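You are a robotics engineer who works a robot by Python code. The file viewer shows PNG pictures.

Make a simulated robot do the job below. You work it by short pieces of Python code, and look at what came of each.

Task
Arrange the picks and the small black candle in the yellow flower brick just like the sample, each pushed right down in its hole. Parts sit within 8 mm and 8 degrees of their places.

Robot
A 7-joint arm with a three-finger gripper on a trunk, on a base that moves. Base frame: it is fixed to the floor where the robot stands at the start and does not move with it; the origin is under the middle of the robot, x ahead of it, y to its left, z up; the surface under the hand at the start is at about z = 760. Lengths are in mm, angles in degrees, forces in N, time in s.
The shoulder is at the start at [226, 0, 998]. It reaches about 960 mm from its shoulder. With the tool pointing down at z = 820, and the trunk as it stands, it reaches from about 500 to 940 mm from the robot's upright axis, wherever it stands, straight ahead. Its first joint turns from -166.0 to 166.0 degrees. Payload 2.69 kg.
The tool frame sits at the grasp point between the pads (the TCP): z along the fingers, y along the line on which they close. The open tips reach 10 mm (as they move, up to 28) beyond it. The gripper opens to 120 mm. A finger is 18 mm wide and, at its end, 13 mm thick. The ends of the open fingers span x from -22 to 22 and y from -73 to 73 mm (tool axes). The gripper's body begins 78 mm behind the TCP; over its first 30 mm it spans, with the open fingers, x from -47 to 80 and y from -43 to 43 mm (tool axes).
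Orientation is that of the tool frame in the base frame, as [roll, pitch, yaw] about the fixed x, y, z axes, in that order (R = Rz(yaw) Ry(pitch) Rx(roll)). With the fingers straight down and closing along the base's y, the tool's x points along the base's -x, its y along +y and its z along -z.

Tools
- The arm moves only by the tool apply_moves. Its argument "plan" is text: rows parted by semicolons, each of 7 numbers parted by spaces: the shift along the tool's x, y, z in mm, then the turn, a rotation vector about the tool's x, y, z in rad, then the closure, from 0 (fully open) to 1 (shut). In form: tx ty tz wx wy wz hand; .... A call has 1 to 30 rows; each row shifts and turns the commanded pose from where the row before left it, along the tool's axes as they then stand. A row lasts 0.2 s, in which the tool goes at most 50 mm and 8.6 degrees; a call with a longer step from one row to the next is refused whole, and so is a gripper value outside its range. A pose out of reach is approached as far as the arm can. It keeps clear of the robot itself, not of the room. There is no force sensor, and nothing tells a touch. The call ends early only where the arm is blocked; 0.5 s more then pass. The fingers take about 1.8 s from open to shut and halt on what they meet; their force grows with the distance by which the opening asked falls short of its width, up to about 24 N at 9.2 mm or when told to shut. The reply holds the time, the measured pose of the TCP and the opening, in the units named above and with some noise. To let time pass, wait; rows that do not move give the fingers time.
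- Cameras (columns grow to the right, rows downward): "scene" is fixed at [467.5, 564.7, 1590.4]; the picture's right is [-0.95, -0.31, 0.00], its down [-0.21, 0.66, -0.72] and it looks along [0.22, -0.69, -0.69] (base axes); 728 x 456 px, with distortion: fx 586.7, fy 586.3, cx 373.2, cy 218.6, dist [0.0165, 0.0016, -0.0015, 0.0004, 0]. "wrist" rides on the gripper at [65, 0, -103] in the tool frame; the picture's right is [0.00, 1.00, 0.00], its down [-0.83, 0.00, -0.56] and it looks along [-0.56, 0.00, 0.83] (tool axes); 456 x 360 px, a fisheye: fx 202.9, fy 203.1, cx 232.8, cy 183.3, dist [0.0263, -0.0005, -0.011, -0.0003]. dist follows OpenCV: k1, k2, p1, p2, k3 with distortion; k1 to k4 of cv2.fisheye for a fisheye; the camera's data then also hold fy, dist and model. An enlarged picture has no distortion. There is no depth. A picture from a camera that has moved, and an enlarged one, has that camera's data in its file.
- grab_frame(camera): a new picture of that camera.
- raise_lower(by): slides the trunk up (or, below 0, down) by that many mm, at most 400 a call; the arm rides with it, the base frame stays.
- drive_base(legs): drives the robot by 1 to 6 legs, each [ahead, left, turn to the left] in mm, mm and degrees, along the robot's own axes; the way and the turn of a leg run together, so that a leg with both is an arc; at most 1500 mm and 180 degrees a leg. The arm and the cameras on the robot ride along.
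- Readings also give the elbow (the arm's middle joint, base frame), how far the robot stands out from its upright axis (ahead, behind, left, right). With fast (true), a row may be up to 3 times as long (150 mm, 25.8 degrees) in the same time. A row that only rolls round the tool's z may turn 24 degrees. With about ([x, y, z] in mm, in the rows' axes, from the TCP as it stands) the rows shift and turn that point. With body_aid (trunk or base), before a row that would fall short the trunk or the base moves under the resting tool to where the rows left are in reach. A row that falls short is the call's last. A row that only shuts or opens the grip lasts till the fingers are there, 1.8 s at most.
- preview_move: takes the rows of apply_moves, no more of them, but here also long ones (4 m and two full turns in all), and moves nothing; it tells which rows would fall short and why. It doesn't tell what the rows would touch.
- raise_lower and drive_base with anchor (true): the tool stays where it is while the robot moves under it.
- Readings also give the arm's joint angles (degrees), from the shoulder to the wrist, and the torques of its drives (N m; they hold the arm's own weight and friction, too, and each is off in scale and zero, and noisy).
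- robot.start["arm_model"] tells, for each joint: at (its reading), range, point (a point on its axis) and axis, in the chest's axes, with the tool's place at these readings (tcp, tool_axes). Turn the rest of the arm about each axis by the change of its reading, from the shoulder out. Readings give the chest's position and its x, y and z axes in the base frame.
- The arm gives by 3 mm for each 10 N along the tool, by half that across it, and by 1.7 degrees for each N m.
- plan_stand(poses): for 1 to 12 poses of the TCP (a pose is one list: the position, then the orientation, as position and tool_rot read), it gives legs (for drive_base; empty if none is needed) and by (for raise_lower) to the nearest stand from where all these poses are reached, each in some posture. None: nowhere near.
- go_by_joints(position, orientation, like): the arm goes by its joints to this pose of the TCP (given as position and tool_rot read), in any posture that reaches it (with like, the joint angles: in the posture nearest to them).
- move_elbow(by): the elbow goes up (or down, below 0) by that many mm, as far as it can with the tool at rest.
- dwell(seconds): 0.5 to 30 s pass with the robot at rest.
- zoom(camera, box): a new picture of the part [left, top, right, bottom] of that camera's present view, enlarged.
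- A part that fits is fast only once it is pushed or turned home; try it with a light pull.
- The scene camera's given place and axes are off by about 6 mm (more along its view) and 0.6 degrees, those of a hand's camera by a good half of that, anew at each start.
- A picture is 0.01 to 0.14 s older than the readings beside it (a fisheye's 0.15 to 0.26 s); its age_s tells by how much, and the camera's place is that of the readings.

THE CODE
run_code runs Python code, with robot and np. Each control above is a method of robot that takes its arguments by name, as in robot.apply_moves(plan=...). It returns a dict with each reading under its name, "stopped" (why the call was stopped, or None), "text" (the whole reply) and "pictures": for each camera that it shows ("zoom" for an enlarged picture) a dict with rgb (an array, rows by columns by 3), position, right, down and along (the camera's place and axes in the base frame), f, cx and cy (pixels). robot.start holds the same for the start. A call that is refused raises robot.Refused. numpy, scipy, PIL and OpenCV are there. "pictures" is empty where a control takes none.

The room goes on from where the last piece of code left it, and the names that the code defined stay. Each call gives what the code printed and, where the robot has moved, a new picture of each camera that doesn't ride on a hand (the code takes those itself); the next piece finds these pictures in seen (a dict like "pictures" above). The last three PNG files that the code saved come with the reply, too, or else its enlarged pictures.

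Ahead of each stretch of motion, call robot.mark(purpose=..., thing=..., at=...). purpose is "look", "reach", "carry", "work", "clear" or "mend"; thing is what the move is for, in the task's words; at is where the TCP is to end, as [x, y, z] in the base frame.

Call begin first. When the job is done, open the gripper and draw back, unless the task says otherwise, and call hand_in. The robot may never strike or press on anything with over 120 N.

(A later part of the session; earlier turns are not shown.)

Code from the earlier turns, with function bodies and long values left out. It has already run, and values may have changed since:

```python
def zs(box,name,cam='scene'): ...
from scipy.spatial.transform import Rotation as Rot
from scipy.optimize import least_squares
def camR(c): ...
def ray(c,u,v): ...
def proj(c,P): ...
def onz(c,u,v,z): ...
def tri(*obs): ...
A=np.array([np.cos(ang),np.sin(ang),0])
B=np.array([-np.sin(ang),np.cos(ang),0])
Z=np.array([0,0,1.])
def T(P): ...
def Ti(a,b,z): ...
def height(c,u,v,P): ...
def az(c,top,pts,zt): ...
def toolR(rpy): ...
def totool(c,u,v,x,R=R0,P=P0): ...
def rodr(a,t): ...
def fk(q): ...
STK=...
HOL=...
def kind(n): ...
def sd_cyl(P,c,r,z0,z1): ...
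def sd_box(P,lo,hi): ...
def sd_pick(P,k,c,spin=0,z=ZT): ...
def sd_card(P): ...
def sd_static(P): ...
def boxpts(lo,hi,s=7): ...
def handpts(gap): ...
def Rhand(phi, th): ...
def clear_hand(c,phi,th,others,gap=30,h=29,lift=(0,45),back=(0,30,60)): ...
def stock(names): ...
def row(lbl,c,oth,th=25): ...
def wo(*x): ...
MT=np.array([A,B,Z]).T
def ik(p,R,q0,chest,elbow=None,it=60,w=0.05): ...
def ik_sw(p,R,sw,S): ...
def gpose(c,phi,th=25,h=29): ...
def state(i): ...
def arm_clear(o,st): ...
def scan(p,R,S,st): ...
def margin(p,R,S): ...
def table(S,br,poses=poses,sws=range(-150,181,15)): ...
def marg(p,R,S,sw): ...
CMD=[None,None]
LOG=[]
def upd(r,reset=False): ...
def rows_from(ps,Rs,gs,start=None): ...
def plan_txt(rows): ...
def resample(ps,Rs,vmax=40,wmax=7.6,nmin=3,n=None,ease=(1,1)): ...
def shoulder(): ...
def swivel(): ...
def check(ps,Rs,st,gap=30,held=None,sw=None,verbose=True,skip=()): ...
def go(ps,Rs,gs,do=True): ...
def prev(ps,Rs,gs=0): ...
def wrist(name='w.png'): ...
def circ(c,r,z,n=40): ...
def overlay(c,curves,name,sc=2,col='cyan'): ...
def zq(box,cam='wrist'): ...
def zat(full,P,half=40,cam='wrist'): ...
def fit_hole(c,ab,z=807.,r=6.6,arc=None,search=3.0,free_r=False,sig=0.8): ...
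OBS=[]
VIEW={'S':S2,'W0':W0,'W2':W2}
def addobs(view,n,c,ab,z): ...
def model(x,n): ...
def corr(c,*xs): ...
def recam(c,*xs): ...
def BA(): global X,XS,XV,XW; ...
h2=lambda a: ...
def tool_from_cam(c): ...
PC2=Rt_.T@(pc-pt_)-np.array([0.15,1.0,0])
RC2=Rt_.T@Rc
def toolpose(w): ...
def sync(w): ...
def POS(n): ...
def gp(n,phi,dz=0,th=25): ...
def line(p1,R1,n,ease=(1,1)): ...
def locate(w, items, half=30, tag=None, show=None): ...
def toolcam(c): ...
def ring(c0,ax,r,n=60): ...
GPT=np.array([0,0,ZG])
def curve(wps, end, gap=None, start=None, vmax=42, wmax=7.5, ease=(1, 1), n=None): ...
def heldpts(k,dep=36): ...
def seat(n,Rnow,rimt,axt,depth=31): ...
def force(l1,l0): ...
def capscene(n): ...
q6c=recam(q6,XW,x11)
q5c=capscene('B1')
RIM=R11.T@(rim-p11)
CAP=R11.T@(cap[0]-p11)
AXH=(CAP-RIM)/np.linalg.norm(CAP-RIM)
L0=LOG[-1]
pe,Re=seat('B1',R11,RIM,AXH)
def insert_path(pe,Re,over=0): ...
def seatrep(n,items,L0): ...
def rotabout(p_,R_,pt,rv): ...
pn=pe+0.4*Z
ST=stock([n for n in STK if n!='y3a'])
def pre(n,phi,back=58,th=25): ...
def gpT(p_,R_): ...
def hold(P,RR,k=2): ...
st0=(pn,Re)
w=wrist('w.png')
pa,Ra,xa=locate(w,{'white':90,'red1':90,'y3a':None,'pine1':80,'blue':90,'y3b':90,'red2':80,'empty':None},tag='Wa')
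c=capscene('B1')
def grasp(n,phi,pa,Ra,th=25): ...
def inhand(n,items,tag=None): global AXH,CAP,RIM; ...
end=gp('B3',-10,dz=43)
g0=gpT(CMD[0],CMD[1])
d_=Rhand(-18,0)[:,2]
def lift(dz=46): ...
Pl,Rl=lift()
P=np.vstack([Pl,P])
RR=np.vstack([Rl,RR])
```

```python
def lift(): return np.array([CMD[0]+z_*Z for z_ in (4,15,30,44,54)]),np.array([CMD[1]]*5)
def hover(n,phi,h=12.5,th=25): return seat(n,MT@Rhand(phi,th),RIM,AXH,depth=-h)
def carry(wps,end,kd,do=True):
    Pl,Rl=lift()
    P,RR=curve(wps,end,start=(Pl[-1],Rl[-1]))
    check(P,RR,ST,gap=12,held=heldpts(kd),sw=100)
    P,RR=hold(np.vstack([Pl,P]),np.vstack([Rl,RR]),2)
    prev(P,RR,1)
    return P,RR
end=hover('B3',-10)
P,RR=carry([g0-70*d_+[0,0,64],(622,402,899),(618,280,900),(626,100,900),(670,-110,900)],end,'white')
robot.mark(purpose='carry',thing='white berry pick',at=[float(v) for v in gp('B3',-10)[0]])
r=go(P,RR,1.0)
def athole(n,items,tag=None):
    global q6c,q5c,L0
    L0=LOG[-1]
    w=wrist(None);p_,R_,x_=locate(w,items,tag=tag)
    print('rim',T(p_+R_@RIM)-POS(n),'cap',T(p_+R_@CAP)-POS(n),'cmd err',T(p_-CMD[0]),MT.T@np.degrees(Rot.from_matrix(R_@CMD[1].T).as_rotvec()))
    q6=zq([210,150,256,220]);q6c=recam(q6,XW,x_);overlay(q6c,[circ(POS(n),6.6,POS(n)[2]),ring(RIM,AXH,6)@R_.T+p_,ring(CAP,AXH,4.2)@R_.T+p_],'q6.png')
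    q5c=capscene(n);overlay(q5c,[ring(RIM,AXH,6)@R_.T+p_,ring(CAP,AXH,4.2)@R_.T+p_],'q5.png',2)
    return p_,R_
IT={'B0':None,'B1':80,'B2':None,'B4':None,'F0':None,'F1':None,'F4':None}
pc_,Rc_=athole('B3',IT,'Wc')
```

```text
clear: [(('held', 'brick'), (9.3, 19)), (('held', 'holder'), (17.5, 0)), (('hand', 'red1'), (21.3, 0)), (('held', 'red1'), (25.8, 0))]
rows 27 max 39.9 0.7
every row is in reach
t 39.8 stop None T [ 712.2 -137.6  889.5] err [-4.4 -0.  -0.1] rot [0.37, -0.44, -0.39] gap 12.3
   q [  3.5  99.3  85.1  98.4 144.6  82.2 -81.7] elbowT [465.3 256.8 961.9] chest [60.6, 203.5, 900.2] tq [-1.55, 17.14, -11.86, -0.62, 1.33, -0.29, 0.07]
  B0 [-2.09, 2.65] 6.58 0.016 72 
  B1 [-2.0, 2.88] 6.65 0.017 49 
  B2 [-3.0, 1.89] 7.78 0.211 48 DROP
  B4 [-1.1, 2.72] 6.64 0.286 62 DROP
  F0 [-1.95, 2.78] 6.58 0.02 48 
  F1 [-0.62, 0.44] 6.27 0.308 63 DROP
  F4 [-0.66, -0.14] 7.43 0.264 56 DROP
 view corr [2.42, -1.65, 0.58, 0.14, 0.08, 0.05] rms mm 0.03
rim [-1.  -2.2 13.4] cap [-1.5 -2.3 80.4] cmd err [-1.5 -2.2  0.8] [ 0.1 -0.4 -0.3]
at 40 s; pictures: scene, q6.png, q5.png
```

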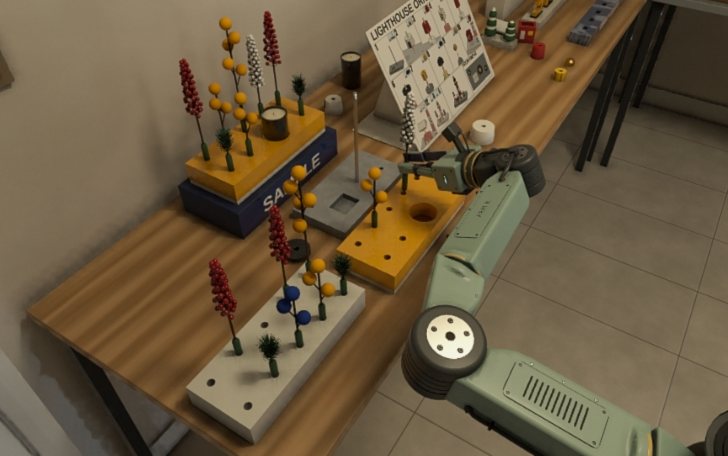

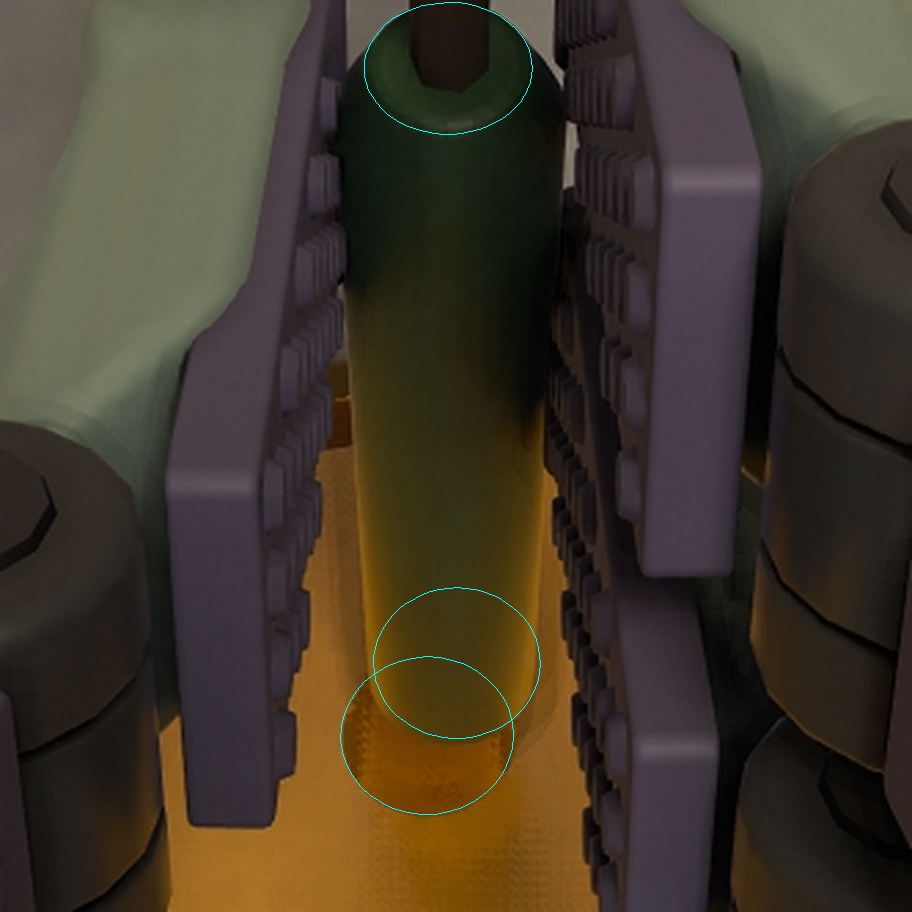

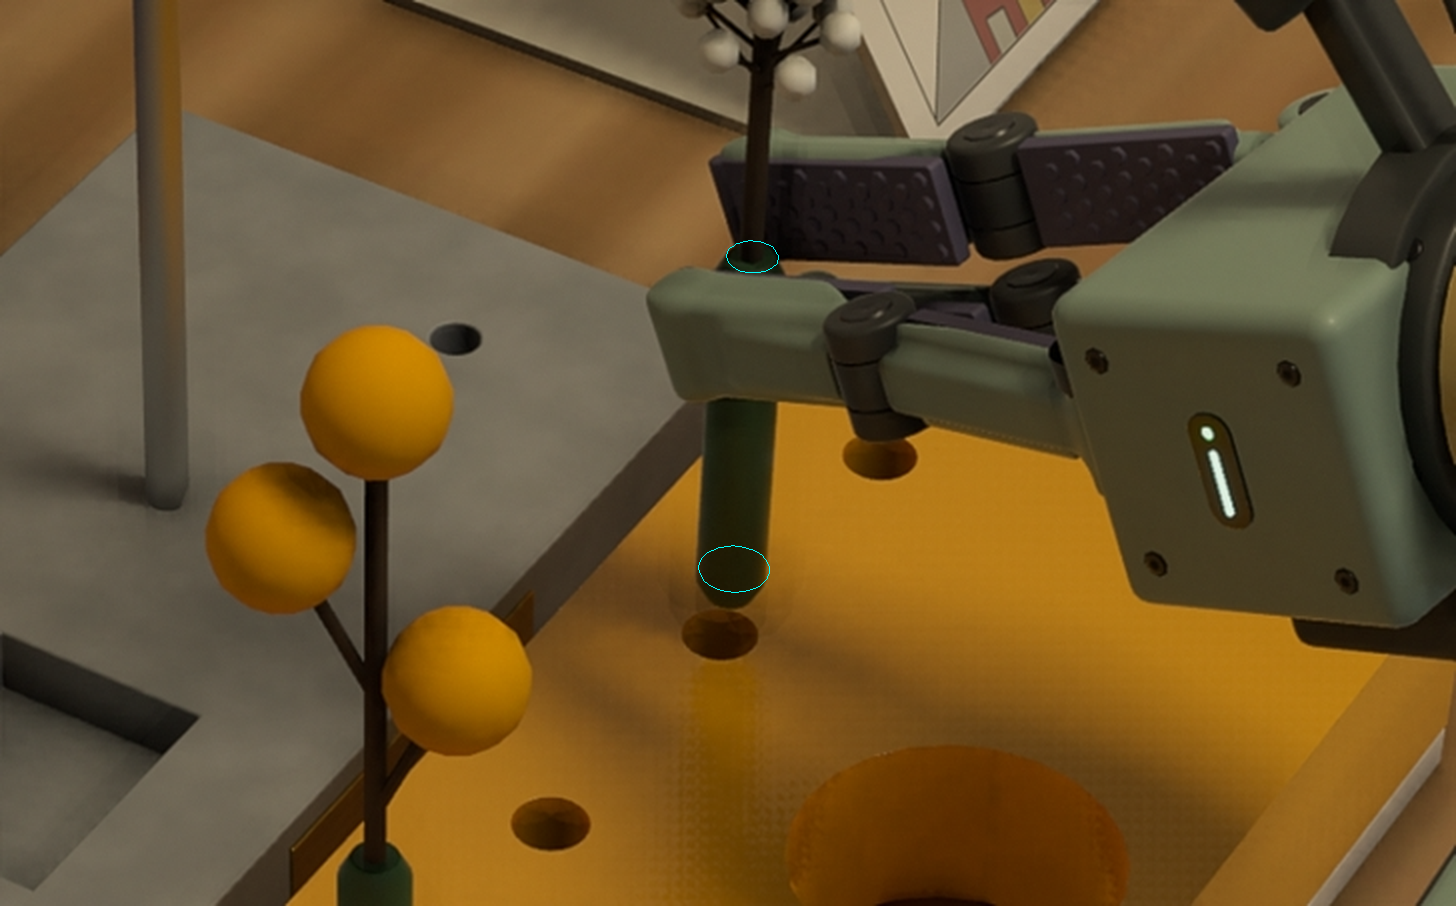

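```python
def locate(w,items,half=30,tag=None,quiet=True):
    zs_={};x=np.zeros(6);wc_=recam(w,XW)
    for n in items:
        u,v=proj(wc_,MT@POS(n))
        if 5<u<451 and 5<v<355: zs_[n]=zat(wc_,MT@POS(n),half*(2.4 if n=='C' else 1))
    for ps_ in range(2):
        obs=[];msg=[]
        for n,c in zs_.items():
            Pn=POS(n);arc=items[n];cc=recam(c,XW,x);r0=28.2 if n=='C' else 6.6
            try: o=fit_hole(cc,Pn[:2],z=Pn[2],r=r0,arc=arc,search=3.0 if ps_==0 else 0.9,free_r=(arc is None))
            except Exception as e: continue
            good=o[2]<(0.07 if n!='C' else 0.09) and abs(o[1]-r0)<0.04*r0+0.1 and o[3]>25
            msg.append('%s%s'%(n,np.round(o[0]-Pn[:2],1).tolist() if good else ' drop'))
            if good:
                d=camR(cc).T@(Ti(*o[0],Pn[2])-cc['position']);obs.append((n,d/np.linalg.norm(d)))
        def res(x):
            p_,R_=corr(w,XW,x);r=[]
            for n,d in obs:
                q=R_.T@(MT@POS(n)-p_);L=np.linalg.norm(q);r+=list((q/L-d)*L/0.1)
            return np.r_[r,x/[1.5,1.5,1.5,.15,.15,.15]]
        o=least_squares(res,np.zeros(6),loss='soft_l1');x=o.x
    if tag:
        VIEW[tag]=w
        for n,d in obs: OBS.append((tag,n,d))
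    p_,R_=corr(w,XW,x);R_=R_@RC2.T;p_=p_-R_@PC2
    print(' ',' '.join(msg),'| corr',np.round(x,2).tolist(),'rms',(0.1*np.sqrt(np.mean(o.fun[:-6]**2))).round(2) if len(obs) else None)
    return p_,R_,x
def insert(n,p_,R_,label,over=8):
    global pe,Re
    CMD[0],CMD[1]=p_,R_;pe,Re=seat(n,R_,RIM,AXH,depth=30.5)
    d=pe-p_;h=-d[2];lat=d*[1,1,0]
    zs_=[1.5,5,11,20,30,h-4,h+over*.3,h+over*.8,h+over,h+over];fl=[.6,1]+[1]*8
    P=np.array([p_+lat*f-z_*Z for f,z_ in zip(fl,zs_)])
    robot.mark(purpose='work',thing=label,at=[float(v) for v in pe])
    return go(P,[Re]*len(P),1.0)
r=insert('B3',pc_,Rc_,'white berry pick')
pd_,Rd_=seatrep('B3',IT,L0)
```

```text
t 41.8 stop None T [ 712.9 -135.   846.3] err [-3.8  2.5  7.7] rot [-0.37, -1.41, -0.09] gap 12.3
   q [  2.7  95.4  88.8 100.5 150.5  81.2 -85.5] elbowT [469.4 263.  935.1] chest [59.4, 203.7, 899.7] tq [-0.54, 7.74, -2.81, 0.08, -1.96, 0.41, 0.06]
  B0[-0.0, -0.0] B1[-0.0, -0.0] B2[-0.0, 0.0] B4[0.0, -0.0] F0[0.1, 0.0] F1[-0.0, 0.0] F4 drop | corr [2.31, -0.73, 0.97, 0.06, -0.15, -0.08] rms 0.02
cap [-1.3  0.7 36.6] rim [  0.3   0.1 -30.4] cmd err [-1.3  0.6  7.6] rot [-0.5 -1.4  0.1]
force (array([ -0.2,   0.6, -16.2]), array([ 1.3, -0.6,  1.3,  0.1,  0.5,  0.3, -0. ]))
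at 42 s; pictures: scene, q6.png, q5.png
```

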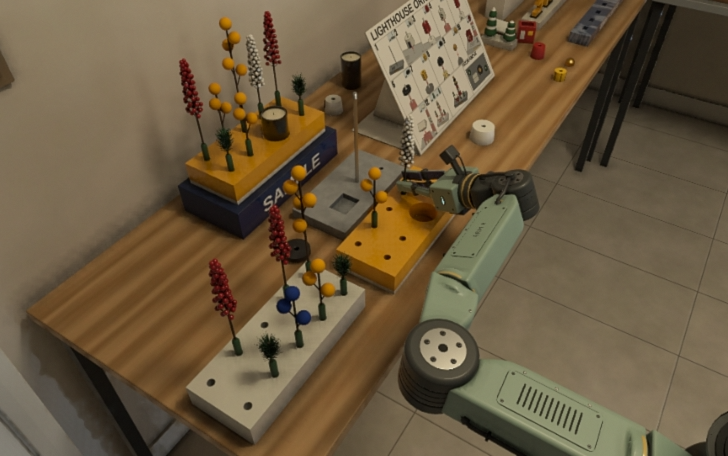

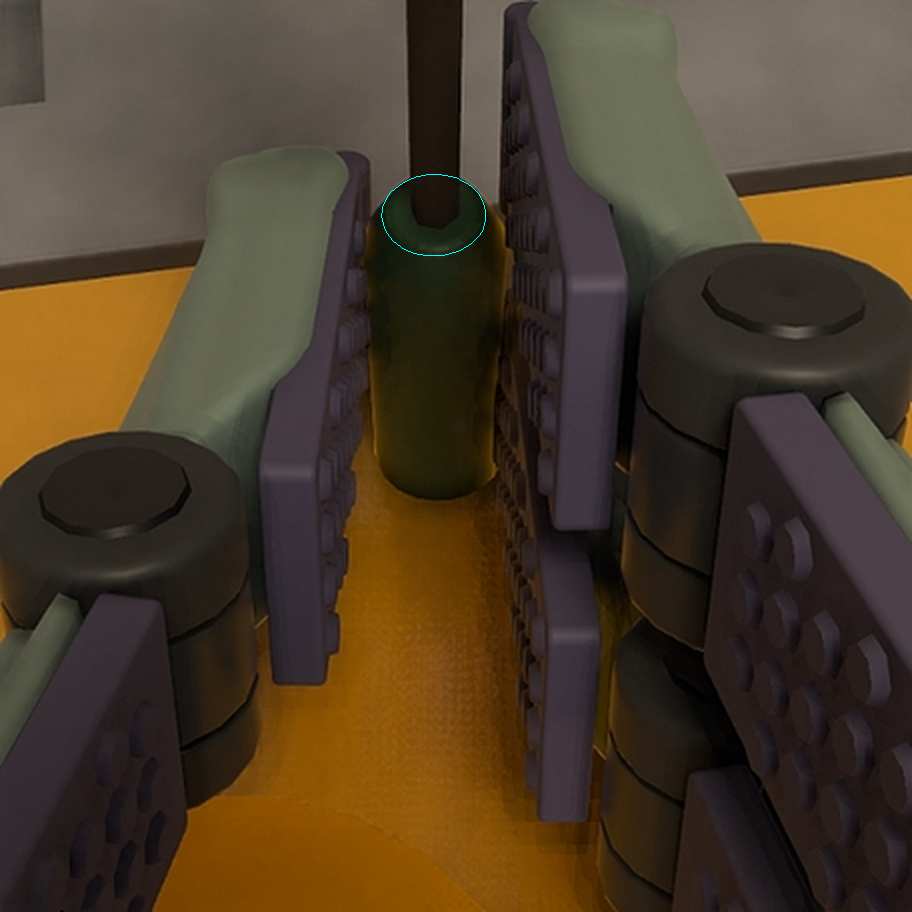

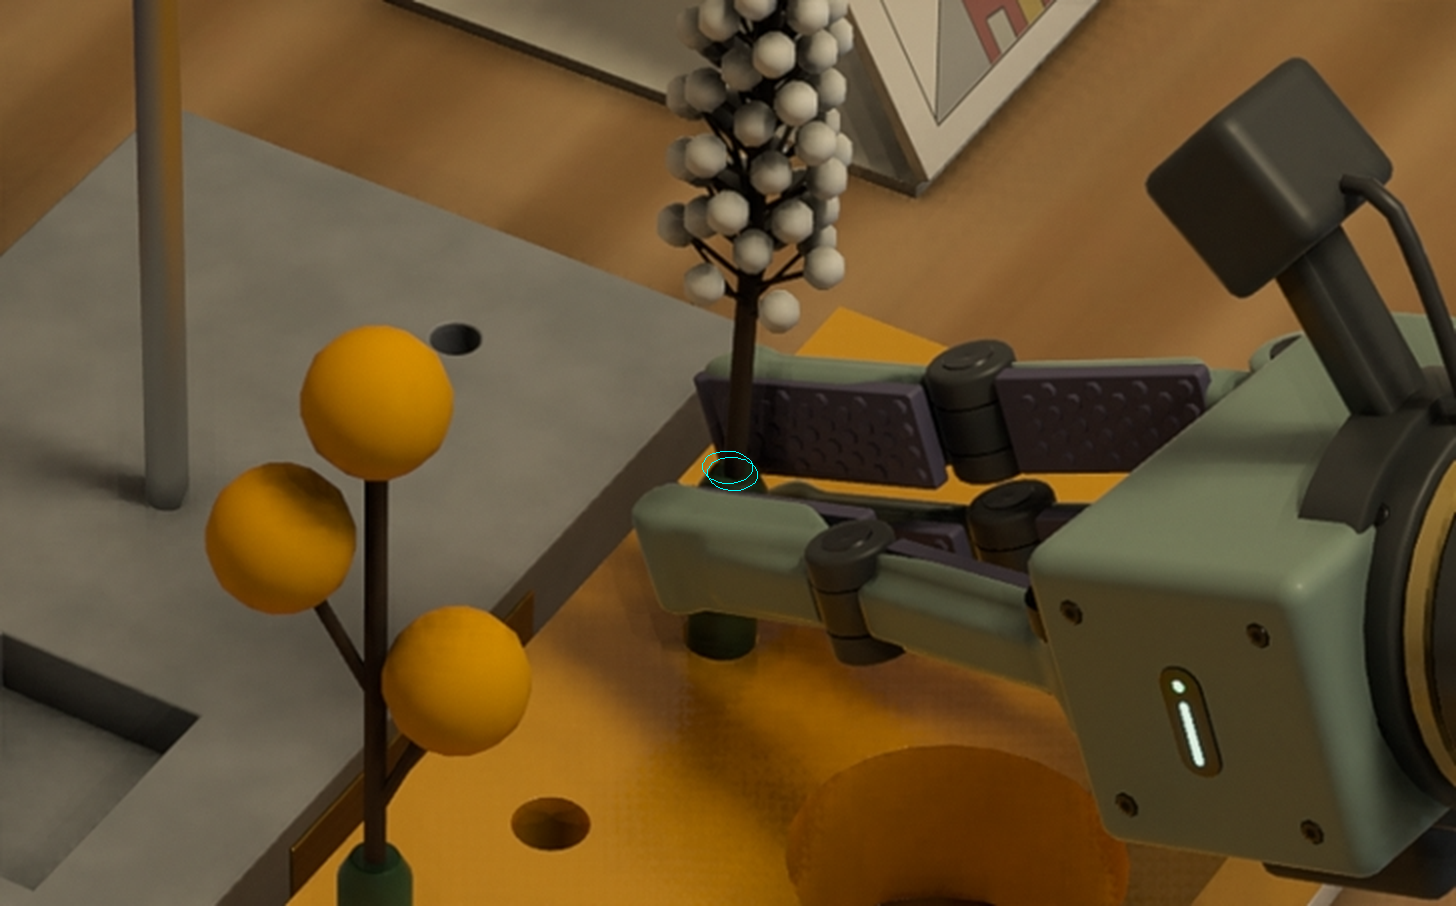

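```python
P,RR=hold(*line(pe+2.0*Z,Re,3),2)
r=go(P,RR,1.0)
pf_,Rf_=seatrep('B3',IT,L0)
```

```text
t 42.9 stop None T [ 713.7 -135.4  846.8] err [-3.   2.1 -1.8] rot [0.07, -0.28, -0.04] gap 12.3
   q [  2.9  95.7  88.2  99.9 148.9  81.3 -84.5] elbowT [468.9 259.6 938.6] chest [59.7, 203.6, 898.8] tq [-0.9, 16.18, -10.69, -0.3, 0.77, -0.05, 0.03]
  B0[0.0, 0.0] B1[-0.1, -0.0] B2[-0.0, 0.0] B4[0.0, -0.0] F0[0.1, 0.1] F1[-0.0, -0.0] F4 drop | corr [1.35, -1.23, 1.48, 0.08, 0.02, -0.11] rms 0.03
cap [-0.5  0.5 36.7] rim [ -0.2   0.2 -30.3] cmd err [-0.5  0.4 -1.9] rot [-0.2 -0.3  0.1]
force (array([-1.7,  0.7, -1.8]), array([ 0.5,  0.1,  0.3, -0.2,  0. ,  0.1, -0. ]))
at 43 s; pictures: scene, q6.png, q5.png
```

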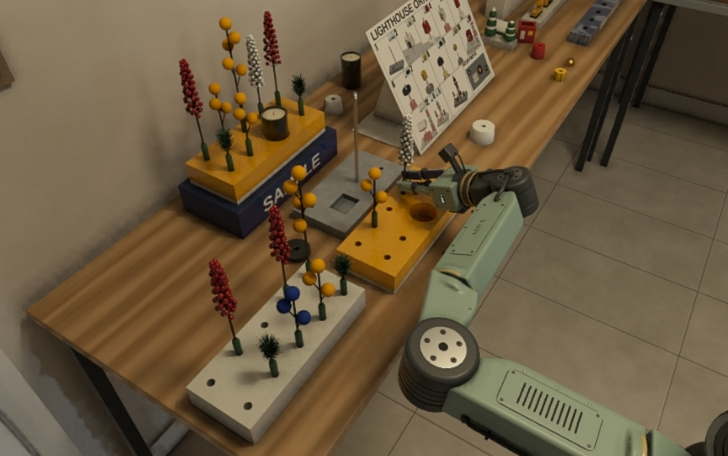

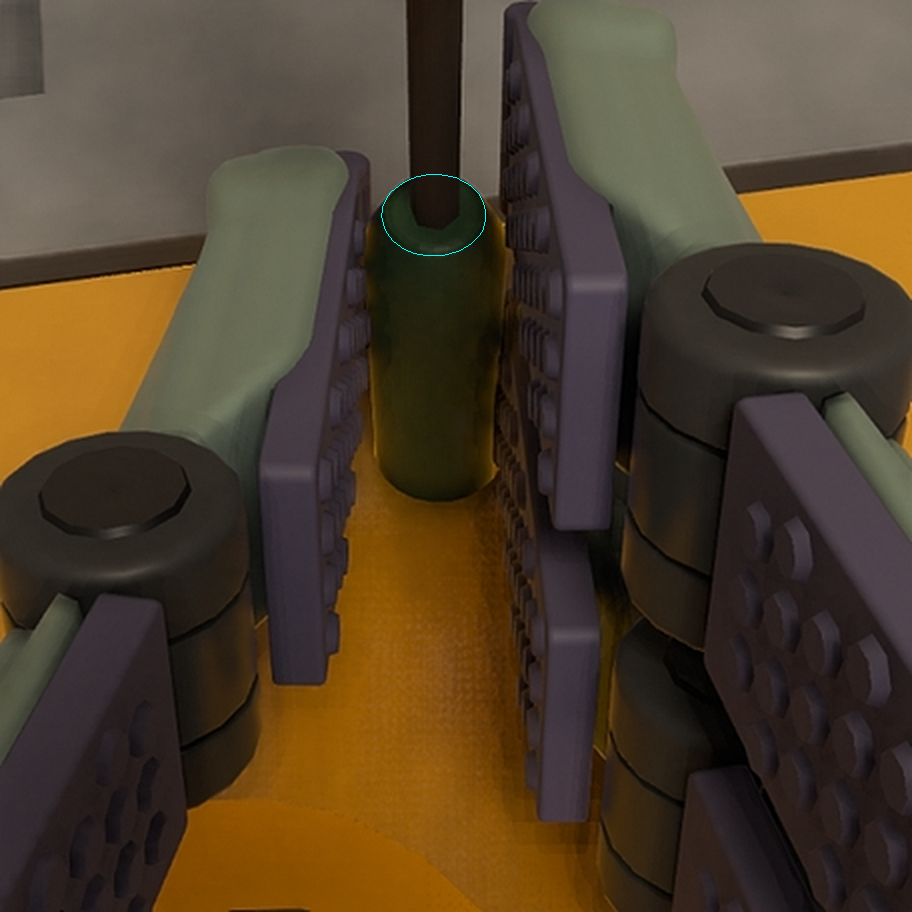

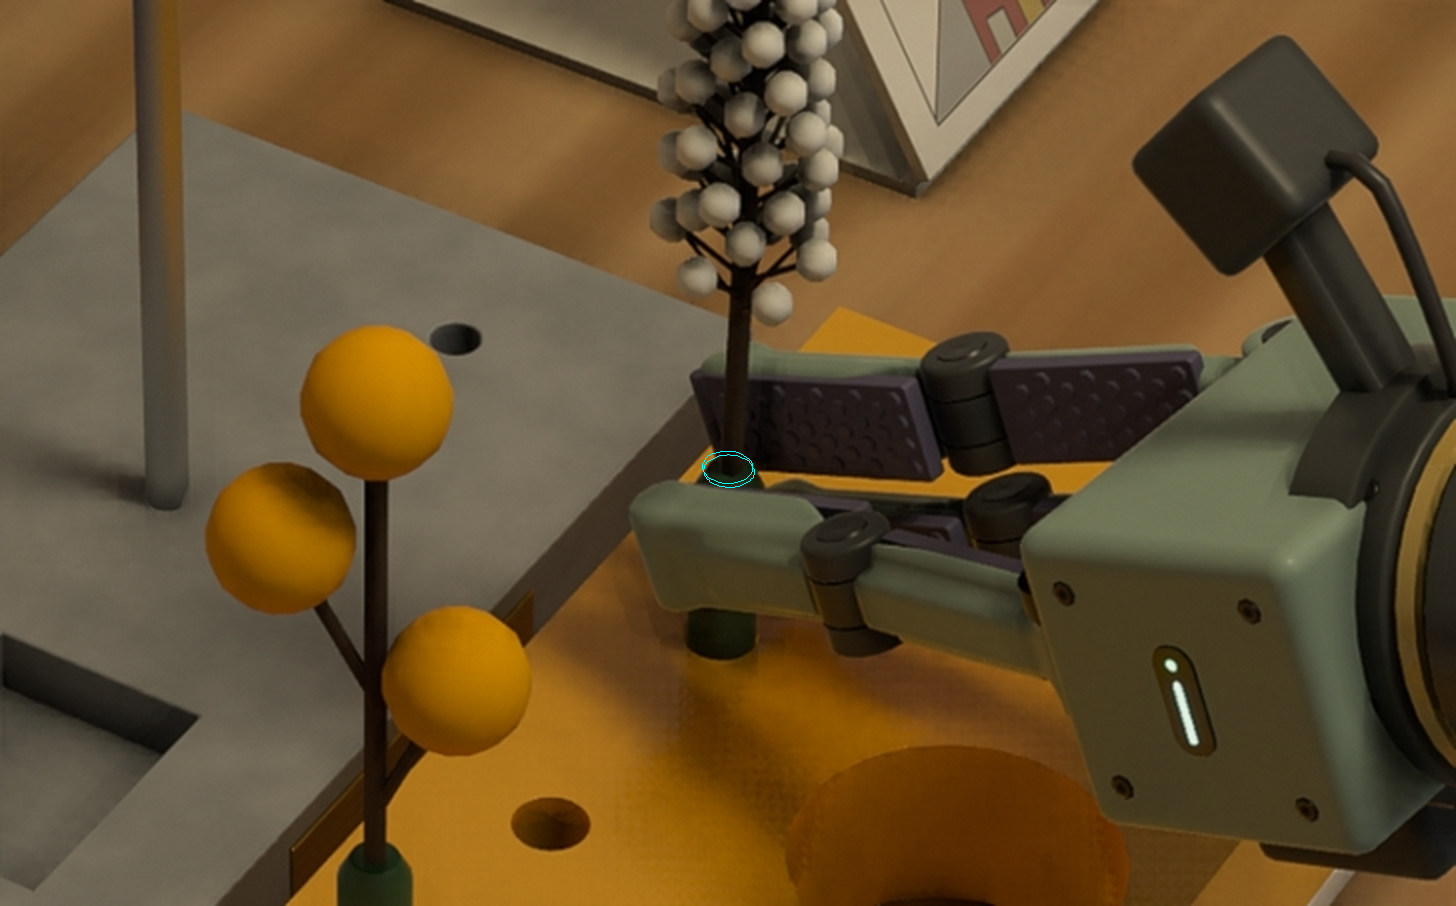

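```python
P,RR=hold(*line(pe+4.3*Z,Re,2),1)
r=go(P,RR,1.0)
pf_,Rf_=seatrep('B3',IT,L0)
```

```text
t 43.6 stop None T [ 713.4 -136.1  848.2] err [-3.2  1.4 -2.7] rot [0.15, -0.09, 0.05] gap 12.3
   q [  2.9  95.8  88.   99.8 148.4  81.3 -84.2] elbowT [471.6 259.9 938.2] chest [59.8, 203.5, 898.8] tq [-1.13, 18.2, -12.3, -0.46, 1.41, 0.04, -0.01]
  B0[-0.0, -0.0] B1[-0.1, -0.1] B2[0.0, 0.0] B4[0.0, -0.0] F0[0.1, 0.1] F1[-0.0, -0.0] F4 drop | corr [2.34, -1.39, 1.26, 0.18, -0.02, -0.06] rms 0.03
cap [-0.6  0.3 36.8] rim [ -0.6   0.2 -30.2] cmd err [-0.6  0.3 -4. ] rot [-0.1  0.   0.1]
force (array([-2.5,  1.5,  1.6]), array([ 0.4,  0.3,  0.2, -0.4, -0. ,  0.1, -0.1]))
at 44 s; pictures: scene, q6.png, q5.png
```

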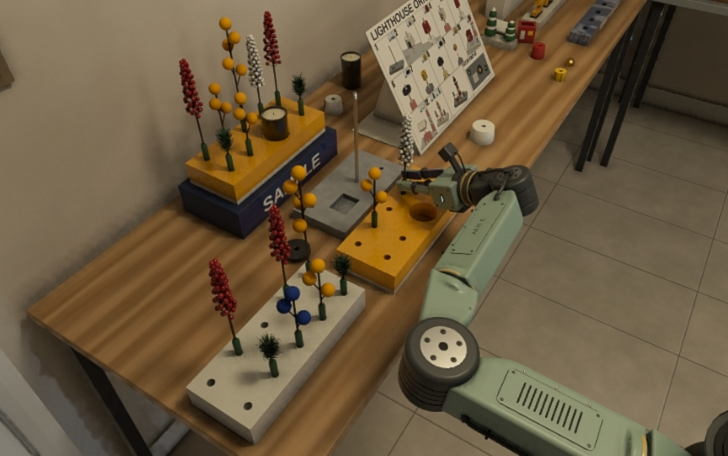

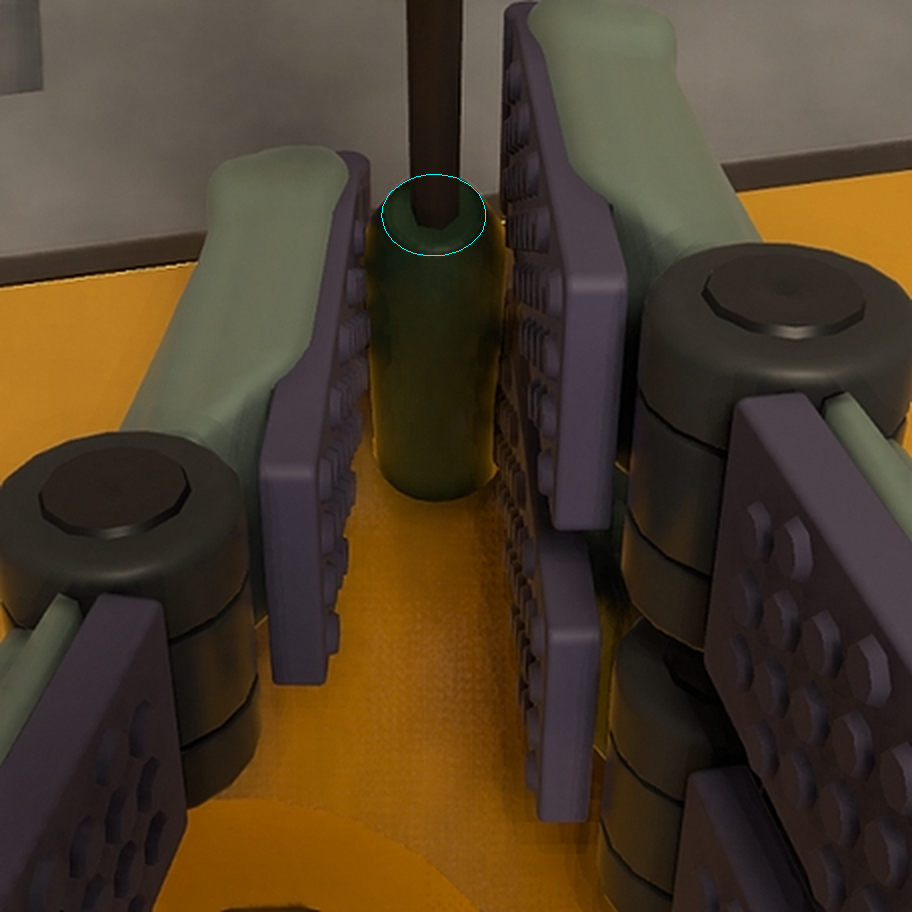

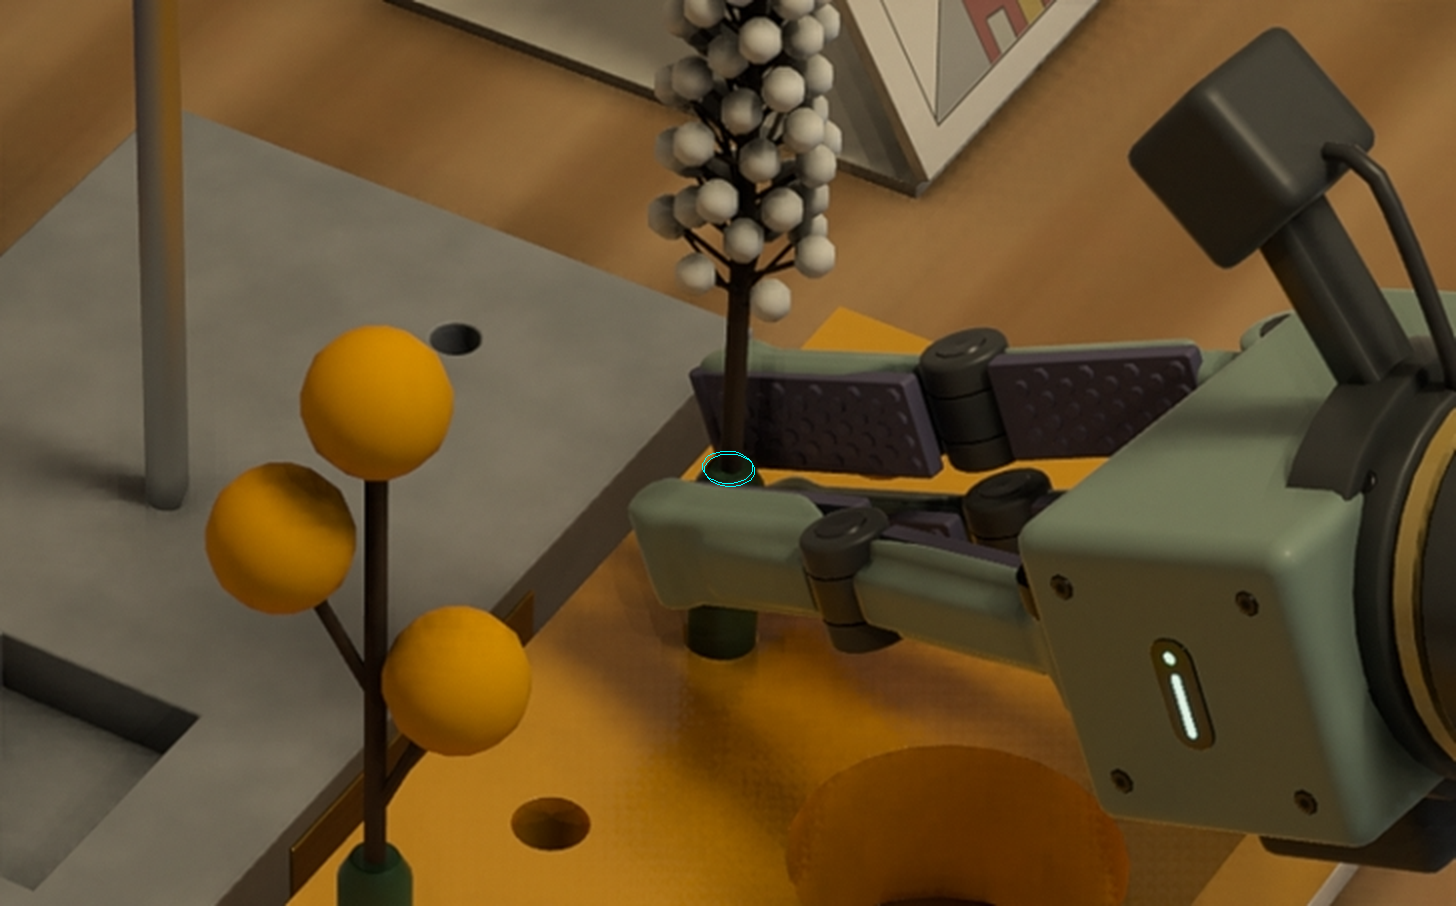

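```python
P,RR=hold(*line(pe+6.0*Z,Re,2),1)
r=go(P,RR,1.0)
pf_,Rf_=seatrep('B3',IT,L0)
```

```text
t 44.3 stop None T [ 712.2 -136.2  850.3] err [-4.4  1.3 -2.3] rot [0.15, -0.09, 0.15] gap 12.3
   q [  3.   96.   87.8  99.7 148.2  81.4 -84.1] elbowT [468.7 260.  939.7] chest [59.8, 203.6, 898.9] tq [-1.25, 17.65, -11.6, -0.44, 1.54, -0.16, 0.0]
  B0[-0.0, -0.0] B1[0.0, 0.0] B2[0.0, 0.0] B4[0.0, -0.0] F0[0.1, 0.1] F1[-0.0, -0.0] F4 drop | corr [2.52, -0.16, 2.38, 0.03, -0.03, -0.03] rms 0.02
cap [-0.4  0.4 39.4] rim [ -0.5   0.2 -27.7] cmd err [-0.4  0.3 -3.1] rot [-0.1  0.1  0.1]
force (array([-0.6,  0.4,  0.7]), array([ 0.3,  0.1,  0.6,  0.1,  0.1,  0.1, -0.1]))
at 44 s; pictures: scene, q6.png, q5.png
```

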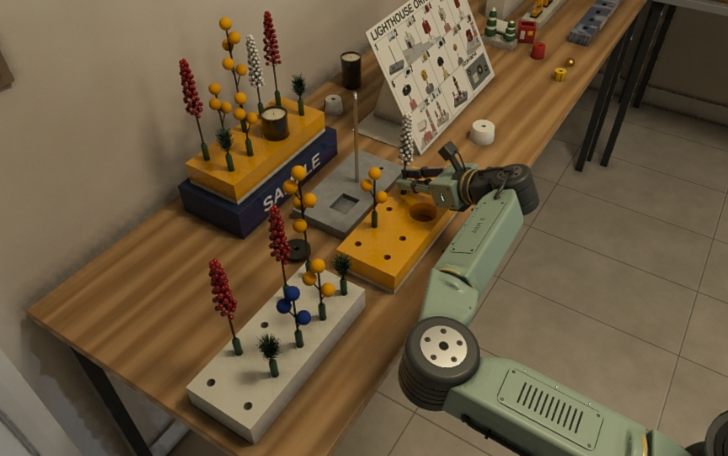

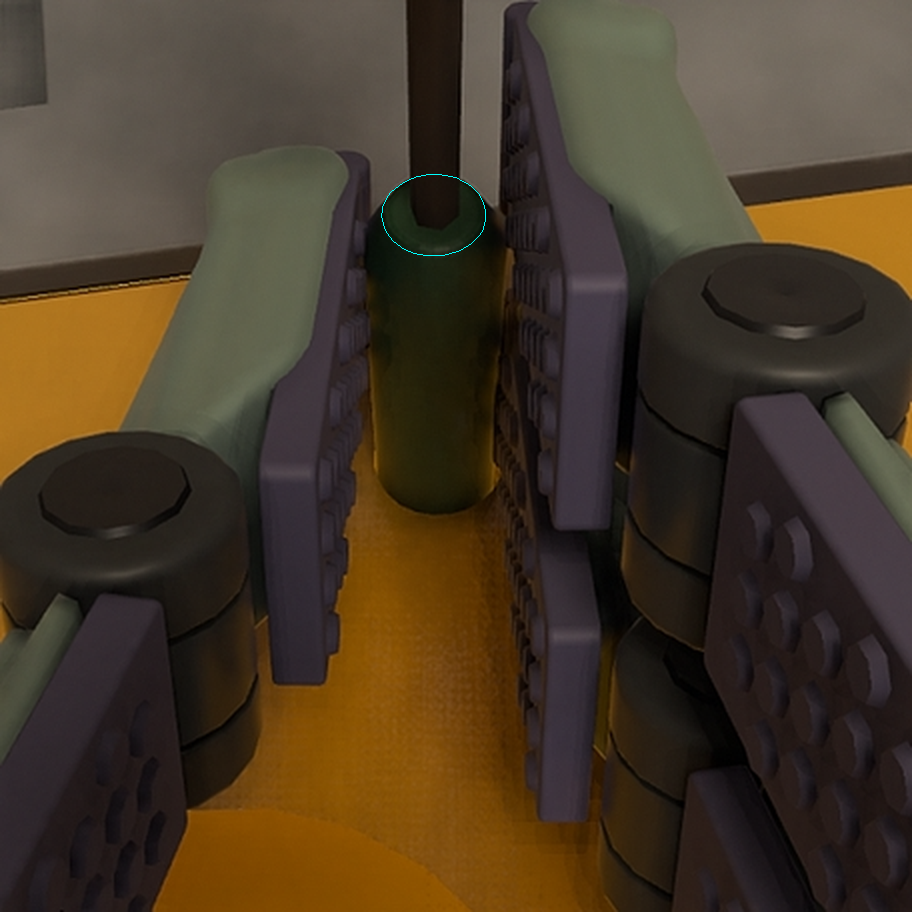

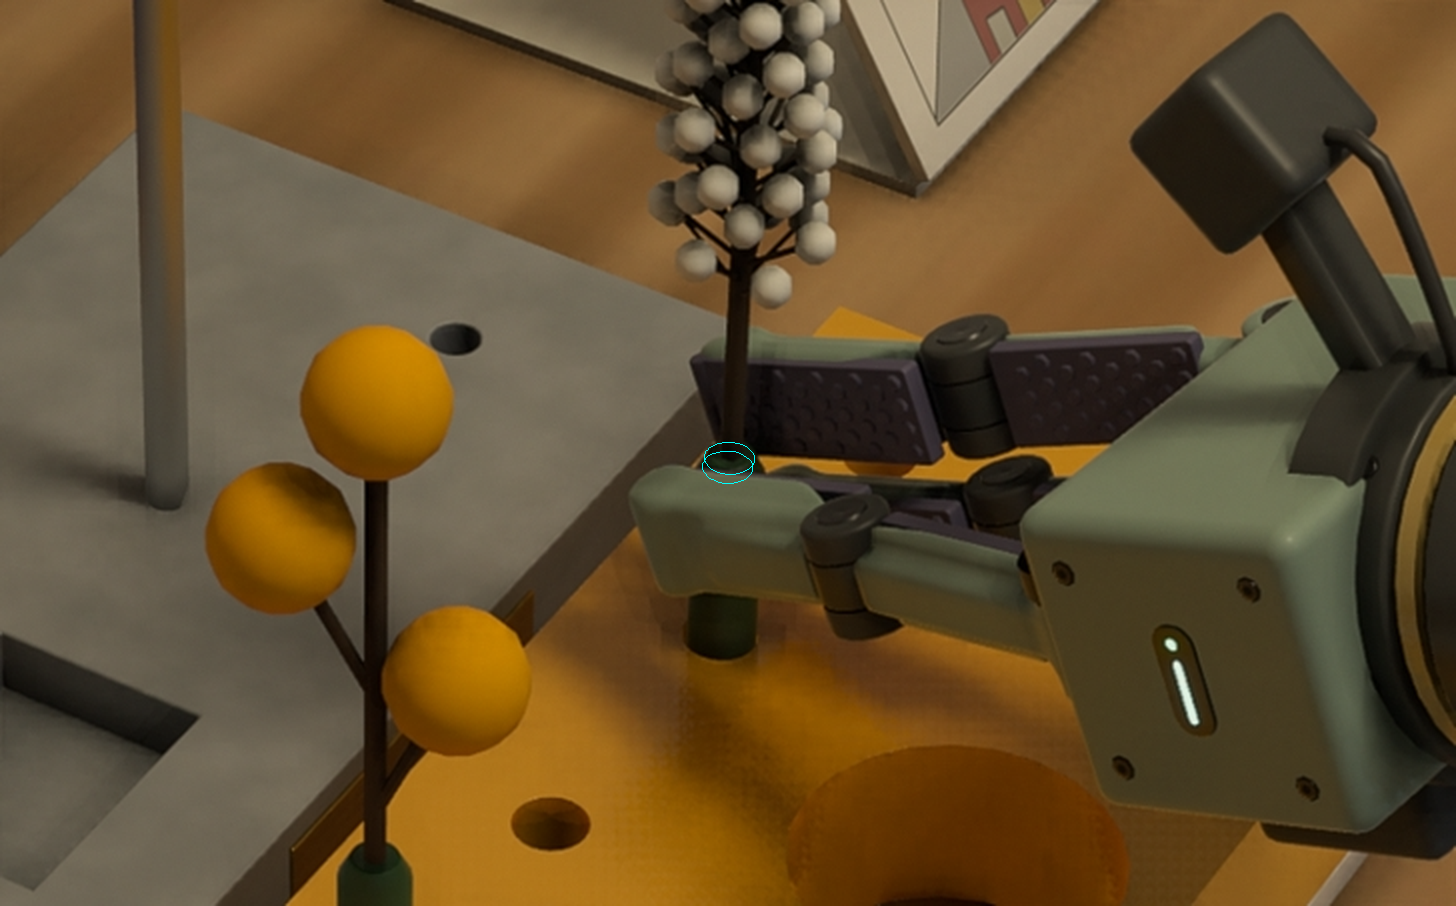

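```python
ST['B3']=('white',HOL['B3'],0)
pn=pe+2.0*Z
end=pre('red1',-75);g1=gpT(end[0]-55*end[1][:,2],end[1])
P,RR=curve([tuple(gpT(pn-58*Re[:,2],Re))+(-10,),(628,20,880,-12),(612,270,882,-25),(650,430,888,-52),tuple(g1+[0,8,0])+(-75,)],end,start=(pn,Re))
prev(P,RR,.74);check(P,RR,ST,gap=31,sw=105)
for p_,R_ in zip(P[::2],RR[::2]): print(gpT(p_,R_),ik_sw(p_,R_,105,shoulder())[0][0])
```

```text
rows 21 max 41.6 7.4
every row is in reach
clear: [(('hand', 'B3'), (3.0, 1)), (('hand', 'brick'), (11.2, 0)), (('hand', 'pine1'), (25.4, 20)), (('hand', 'holder'), (26.9, 20)), (('hand', 'red1'), (32.3, 20)), (('hand', 'y3b'), (34.0, 9))]
[ 725.7 -138.5  844.3] [  5.1  82.4  75.7 100.8 158.6  88.5 -71.9]
[674.1 -94.9 866.1] [ -1.4  82.9  73.7 114.5 155.5  96.1 -72.8]
[644.  -18.6 875.4] [-14.1  82.6  71.7 127.9 150.4  96.6 -71.8]
[628.2  62.  879.4] [-30.9  82.3  69.8 137.3 143.1  88.6 -67.6]
[620.1 143.5 881. ] [-50.3  82.2  68.6 141.3 133.   73.3 -58.3]
[617.7 225.  881.9] [-68.4  82.4  69.1 138.5 116.9  55.2 -39.3]
[623.  305.5 883.6] [-78.9  83.3  70.7 127.3  87.6  44.5  -4. ]
[641.2 382.4 886.1] [-77.8  85.1  72.  105.9  54.6  52.7  37.3]
[682.6 427.8 886.2] [-64.4  88.   72.7  76.5  39.6  72.9  62.3]
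[744.6 409.5 874.7] [-41.6  91.3  73.6  41.2  36.6  93.1  78.6]
[760.  374.4 859.7] [-38.7  90.   74.   42.   37.3  90.9  78.7]
at 44 s; pictures: scene
```

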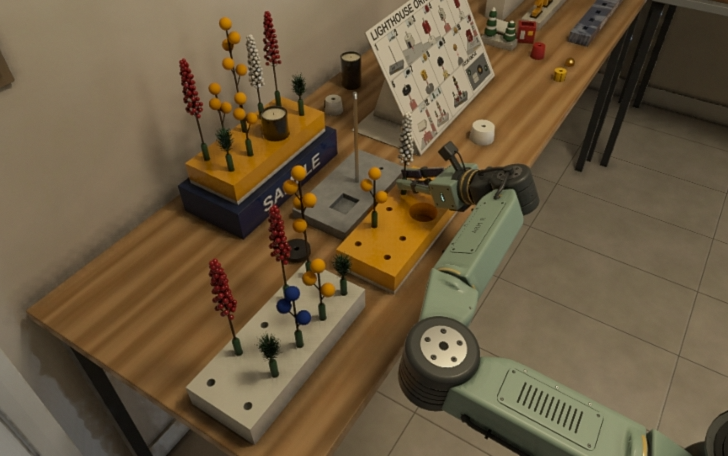

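```python
def backdir(R_):
    h=R_[:,2]*[1,1,0];h/=np.linalg.norm(h);return -h*np.cos(np.radians(15))+Z*np.sin(np.radians(15))
def leave(pn,Rn,wps,end,back=45):
    b=backdir(Rn);Pb=np.array([pn+b*s for s in (7,24)]);Rb=np.array([Rn]*2)
    ph=np.degrees(np.arctan2(Rn[:,2]@B,Rn[:,2]@A))
    P,RR=curve([tuple(gpT(pn+b*(24+back),Rn))+(ph,)]+list(wps),end,start=(Pb[-1],Rn),ease=(0,1),vmax=40)
    P=np.vstack([Pb,P]);RR=np.vstack([Rb,RR]);check(P,RR,ST,gap=31,sw=105)
    P,RR=hold(P,RR,2);prev(P,RR,.74);return P,RR
def release(label,pn):
    robot.mark(purpose='clear',thing=label,at=[float(v) for v in pn+40*backdir(Re)])
    return go([pn,pn],[Re]*2,[1.0,0.74])
P,RR=leave(pn,Re,[(630,-10,876,-12),(612,270,882,-25),(650,430,888,-52),tuple(g1+[0,8,0])+(-75,)],end)
robot.mark(purpose='work',thing='white berry pick',at=[float(v) for v in pe])
r=go([pe+1*Z,pe-4*Z,pe-4*Z],[Re]*3,1.0)
r=release('white berry pick',pn)
robot.mark(purpose='reach',thing='red berry pick',at=[float(v) for v in gp('red1',-75)[0]])
r=go(P,RR,0.74)
w=wrist('w.png')
ITS={'white':None,'red1':90,'y3a':None,'pine1':80,'blue':90,'y3b':90,'red2':80,'empty':None}
pa,Ra,xa=locate(w,ITS,tag='Wd')
print('cmd err',T(pa-CMD[0]),MT.T@np.degrees(Rot.from_matrix(Ra@CMD[1].T).as_rotvec()))
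c=capscene('B3');overlay(c,[circ(POS(k),4.2,POS(k)[2]+37) for k in('B1','B3')],'q5.png',2)
```

```text
clear: [(('hand', 'B3'), (5.3, 0)), (('hand', 'brick'), (8.7, 0)), (('hand', 'pine1'), (25.4, 22)), (('hand', 'holder'), (26.9, 22)), (('hand', 'red1'), (32.3, 22)), (('hand', 'blue'), (32.3, 12)), (('hand', 'y3b'), (32.8, 10))]
rows 25 max 38.4 7.2
every row is in reach
t 45.0 stop None T [ 712.3 -136.4  846.5] err [-4.4  1.1  3.9] rot [-0.3, -0.61, -0.18] gap 12.3
   q [  2.8  95.5  88.3 100.2 149.5  81.2 -84.9] elbowT [466.2 262.1 932.8] chest [59.4, 203.8, 899.2] tq [-1.51, 11.94, -7.3, 1.03, -0.73, 0.48, 0.02]
t 46.1 stop None T [ 712.3 -133.9  846.8] err [-4.3  3.6 -1.8] rot [0.23, 0.3, -0.15] gap 30.9
   q [  2.8  95.8  87.8  99.9 148.1  81.5 -83.9] elbowT [467.2 261.9 935.4] chest [59.8, 203.6, 898.9] tq [-0.67, 17.41, -11.71, -0.72, 1.27, -0.04, 0.04]
t 51.4 stop None T [748.7 393.7 864.8] err [-6.5  1.3 -3.6] rot [0.14, 0.26, -0.05] gap 30.9
   q [-38.4  85.   61.3  44.1  49.8  94.   74.3] elbowT [359.3 499.1 883.5] chest [60.8, 202.7, 897.1] tq [-1.01, 23.21, -8.33, 3.16, -1.08, -0.45, 0.1]
  white[0.1, -0.0] red1[-0.0, 0.0] y3a drop pine1 drop blue[-0.0, 0.2] y3b[0.1, -0.1] red2[-0.0, -0.0] empty[-0.2, 0.1] | corr [0.26, -1.35, -0.71, -0.03, -0.09, -0.26] rms 0.06
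cmd err [-3.9  1.5 -2.6] [0.1 0.4 0.2]
at 51 s; pictures: scene, w.png, q5.png
```

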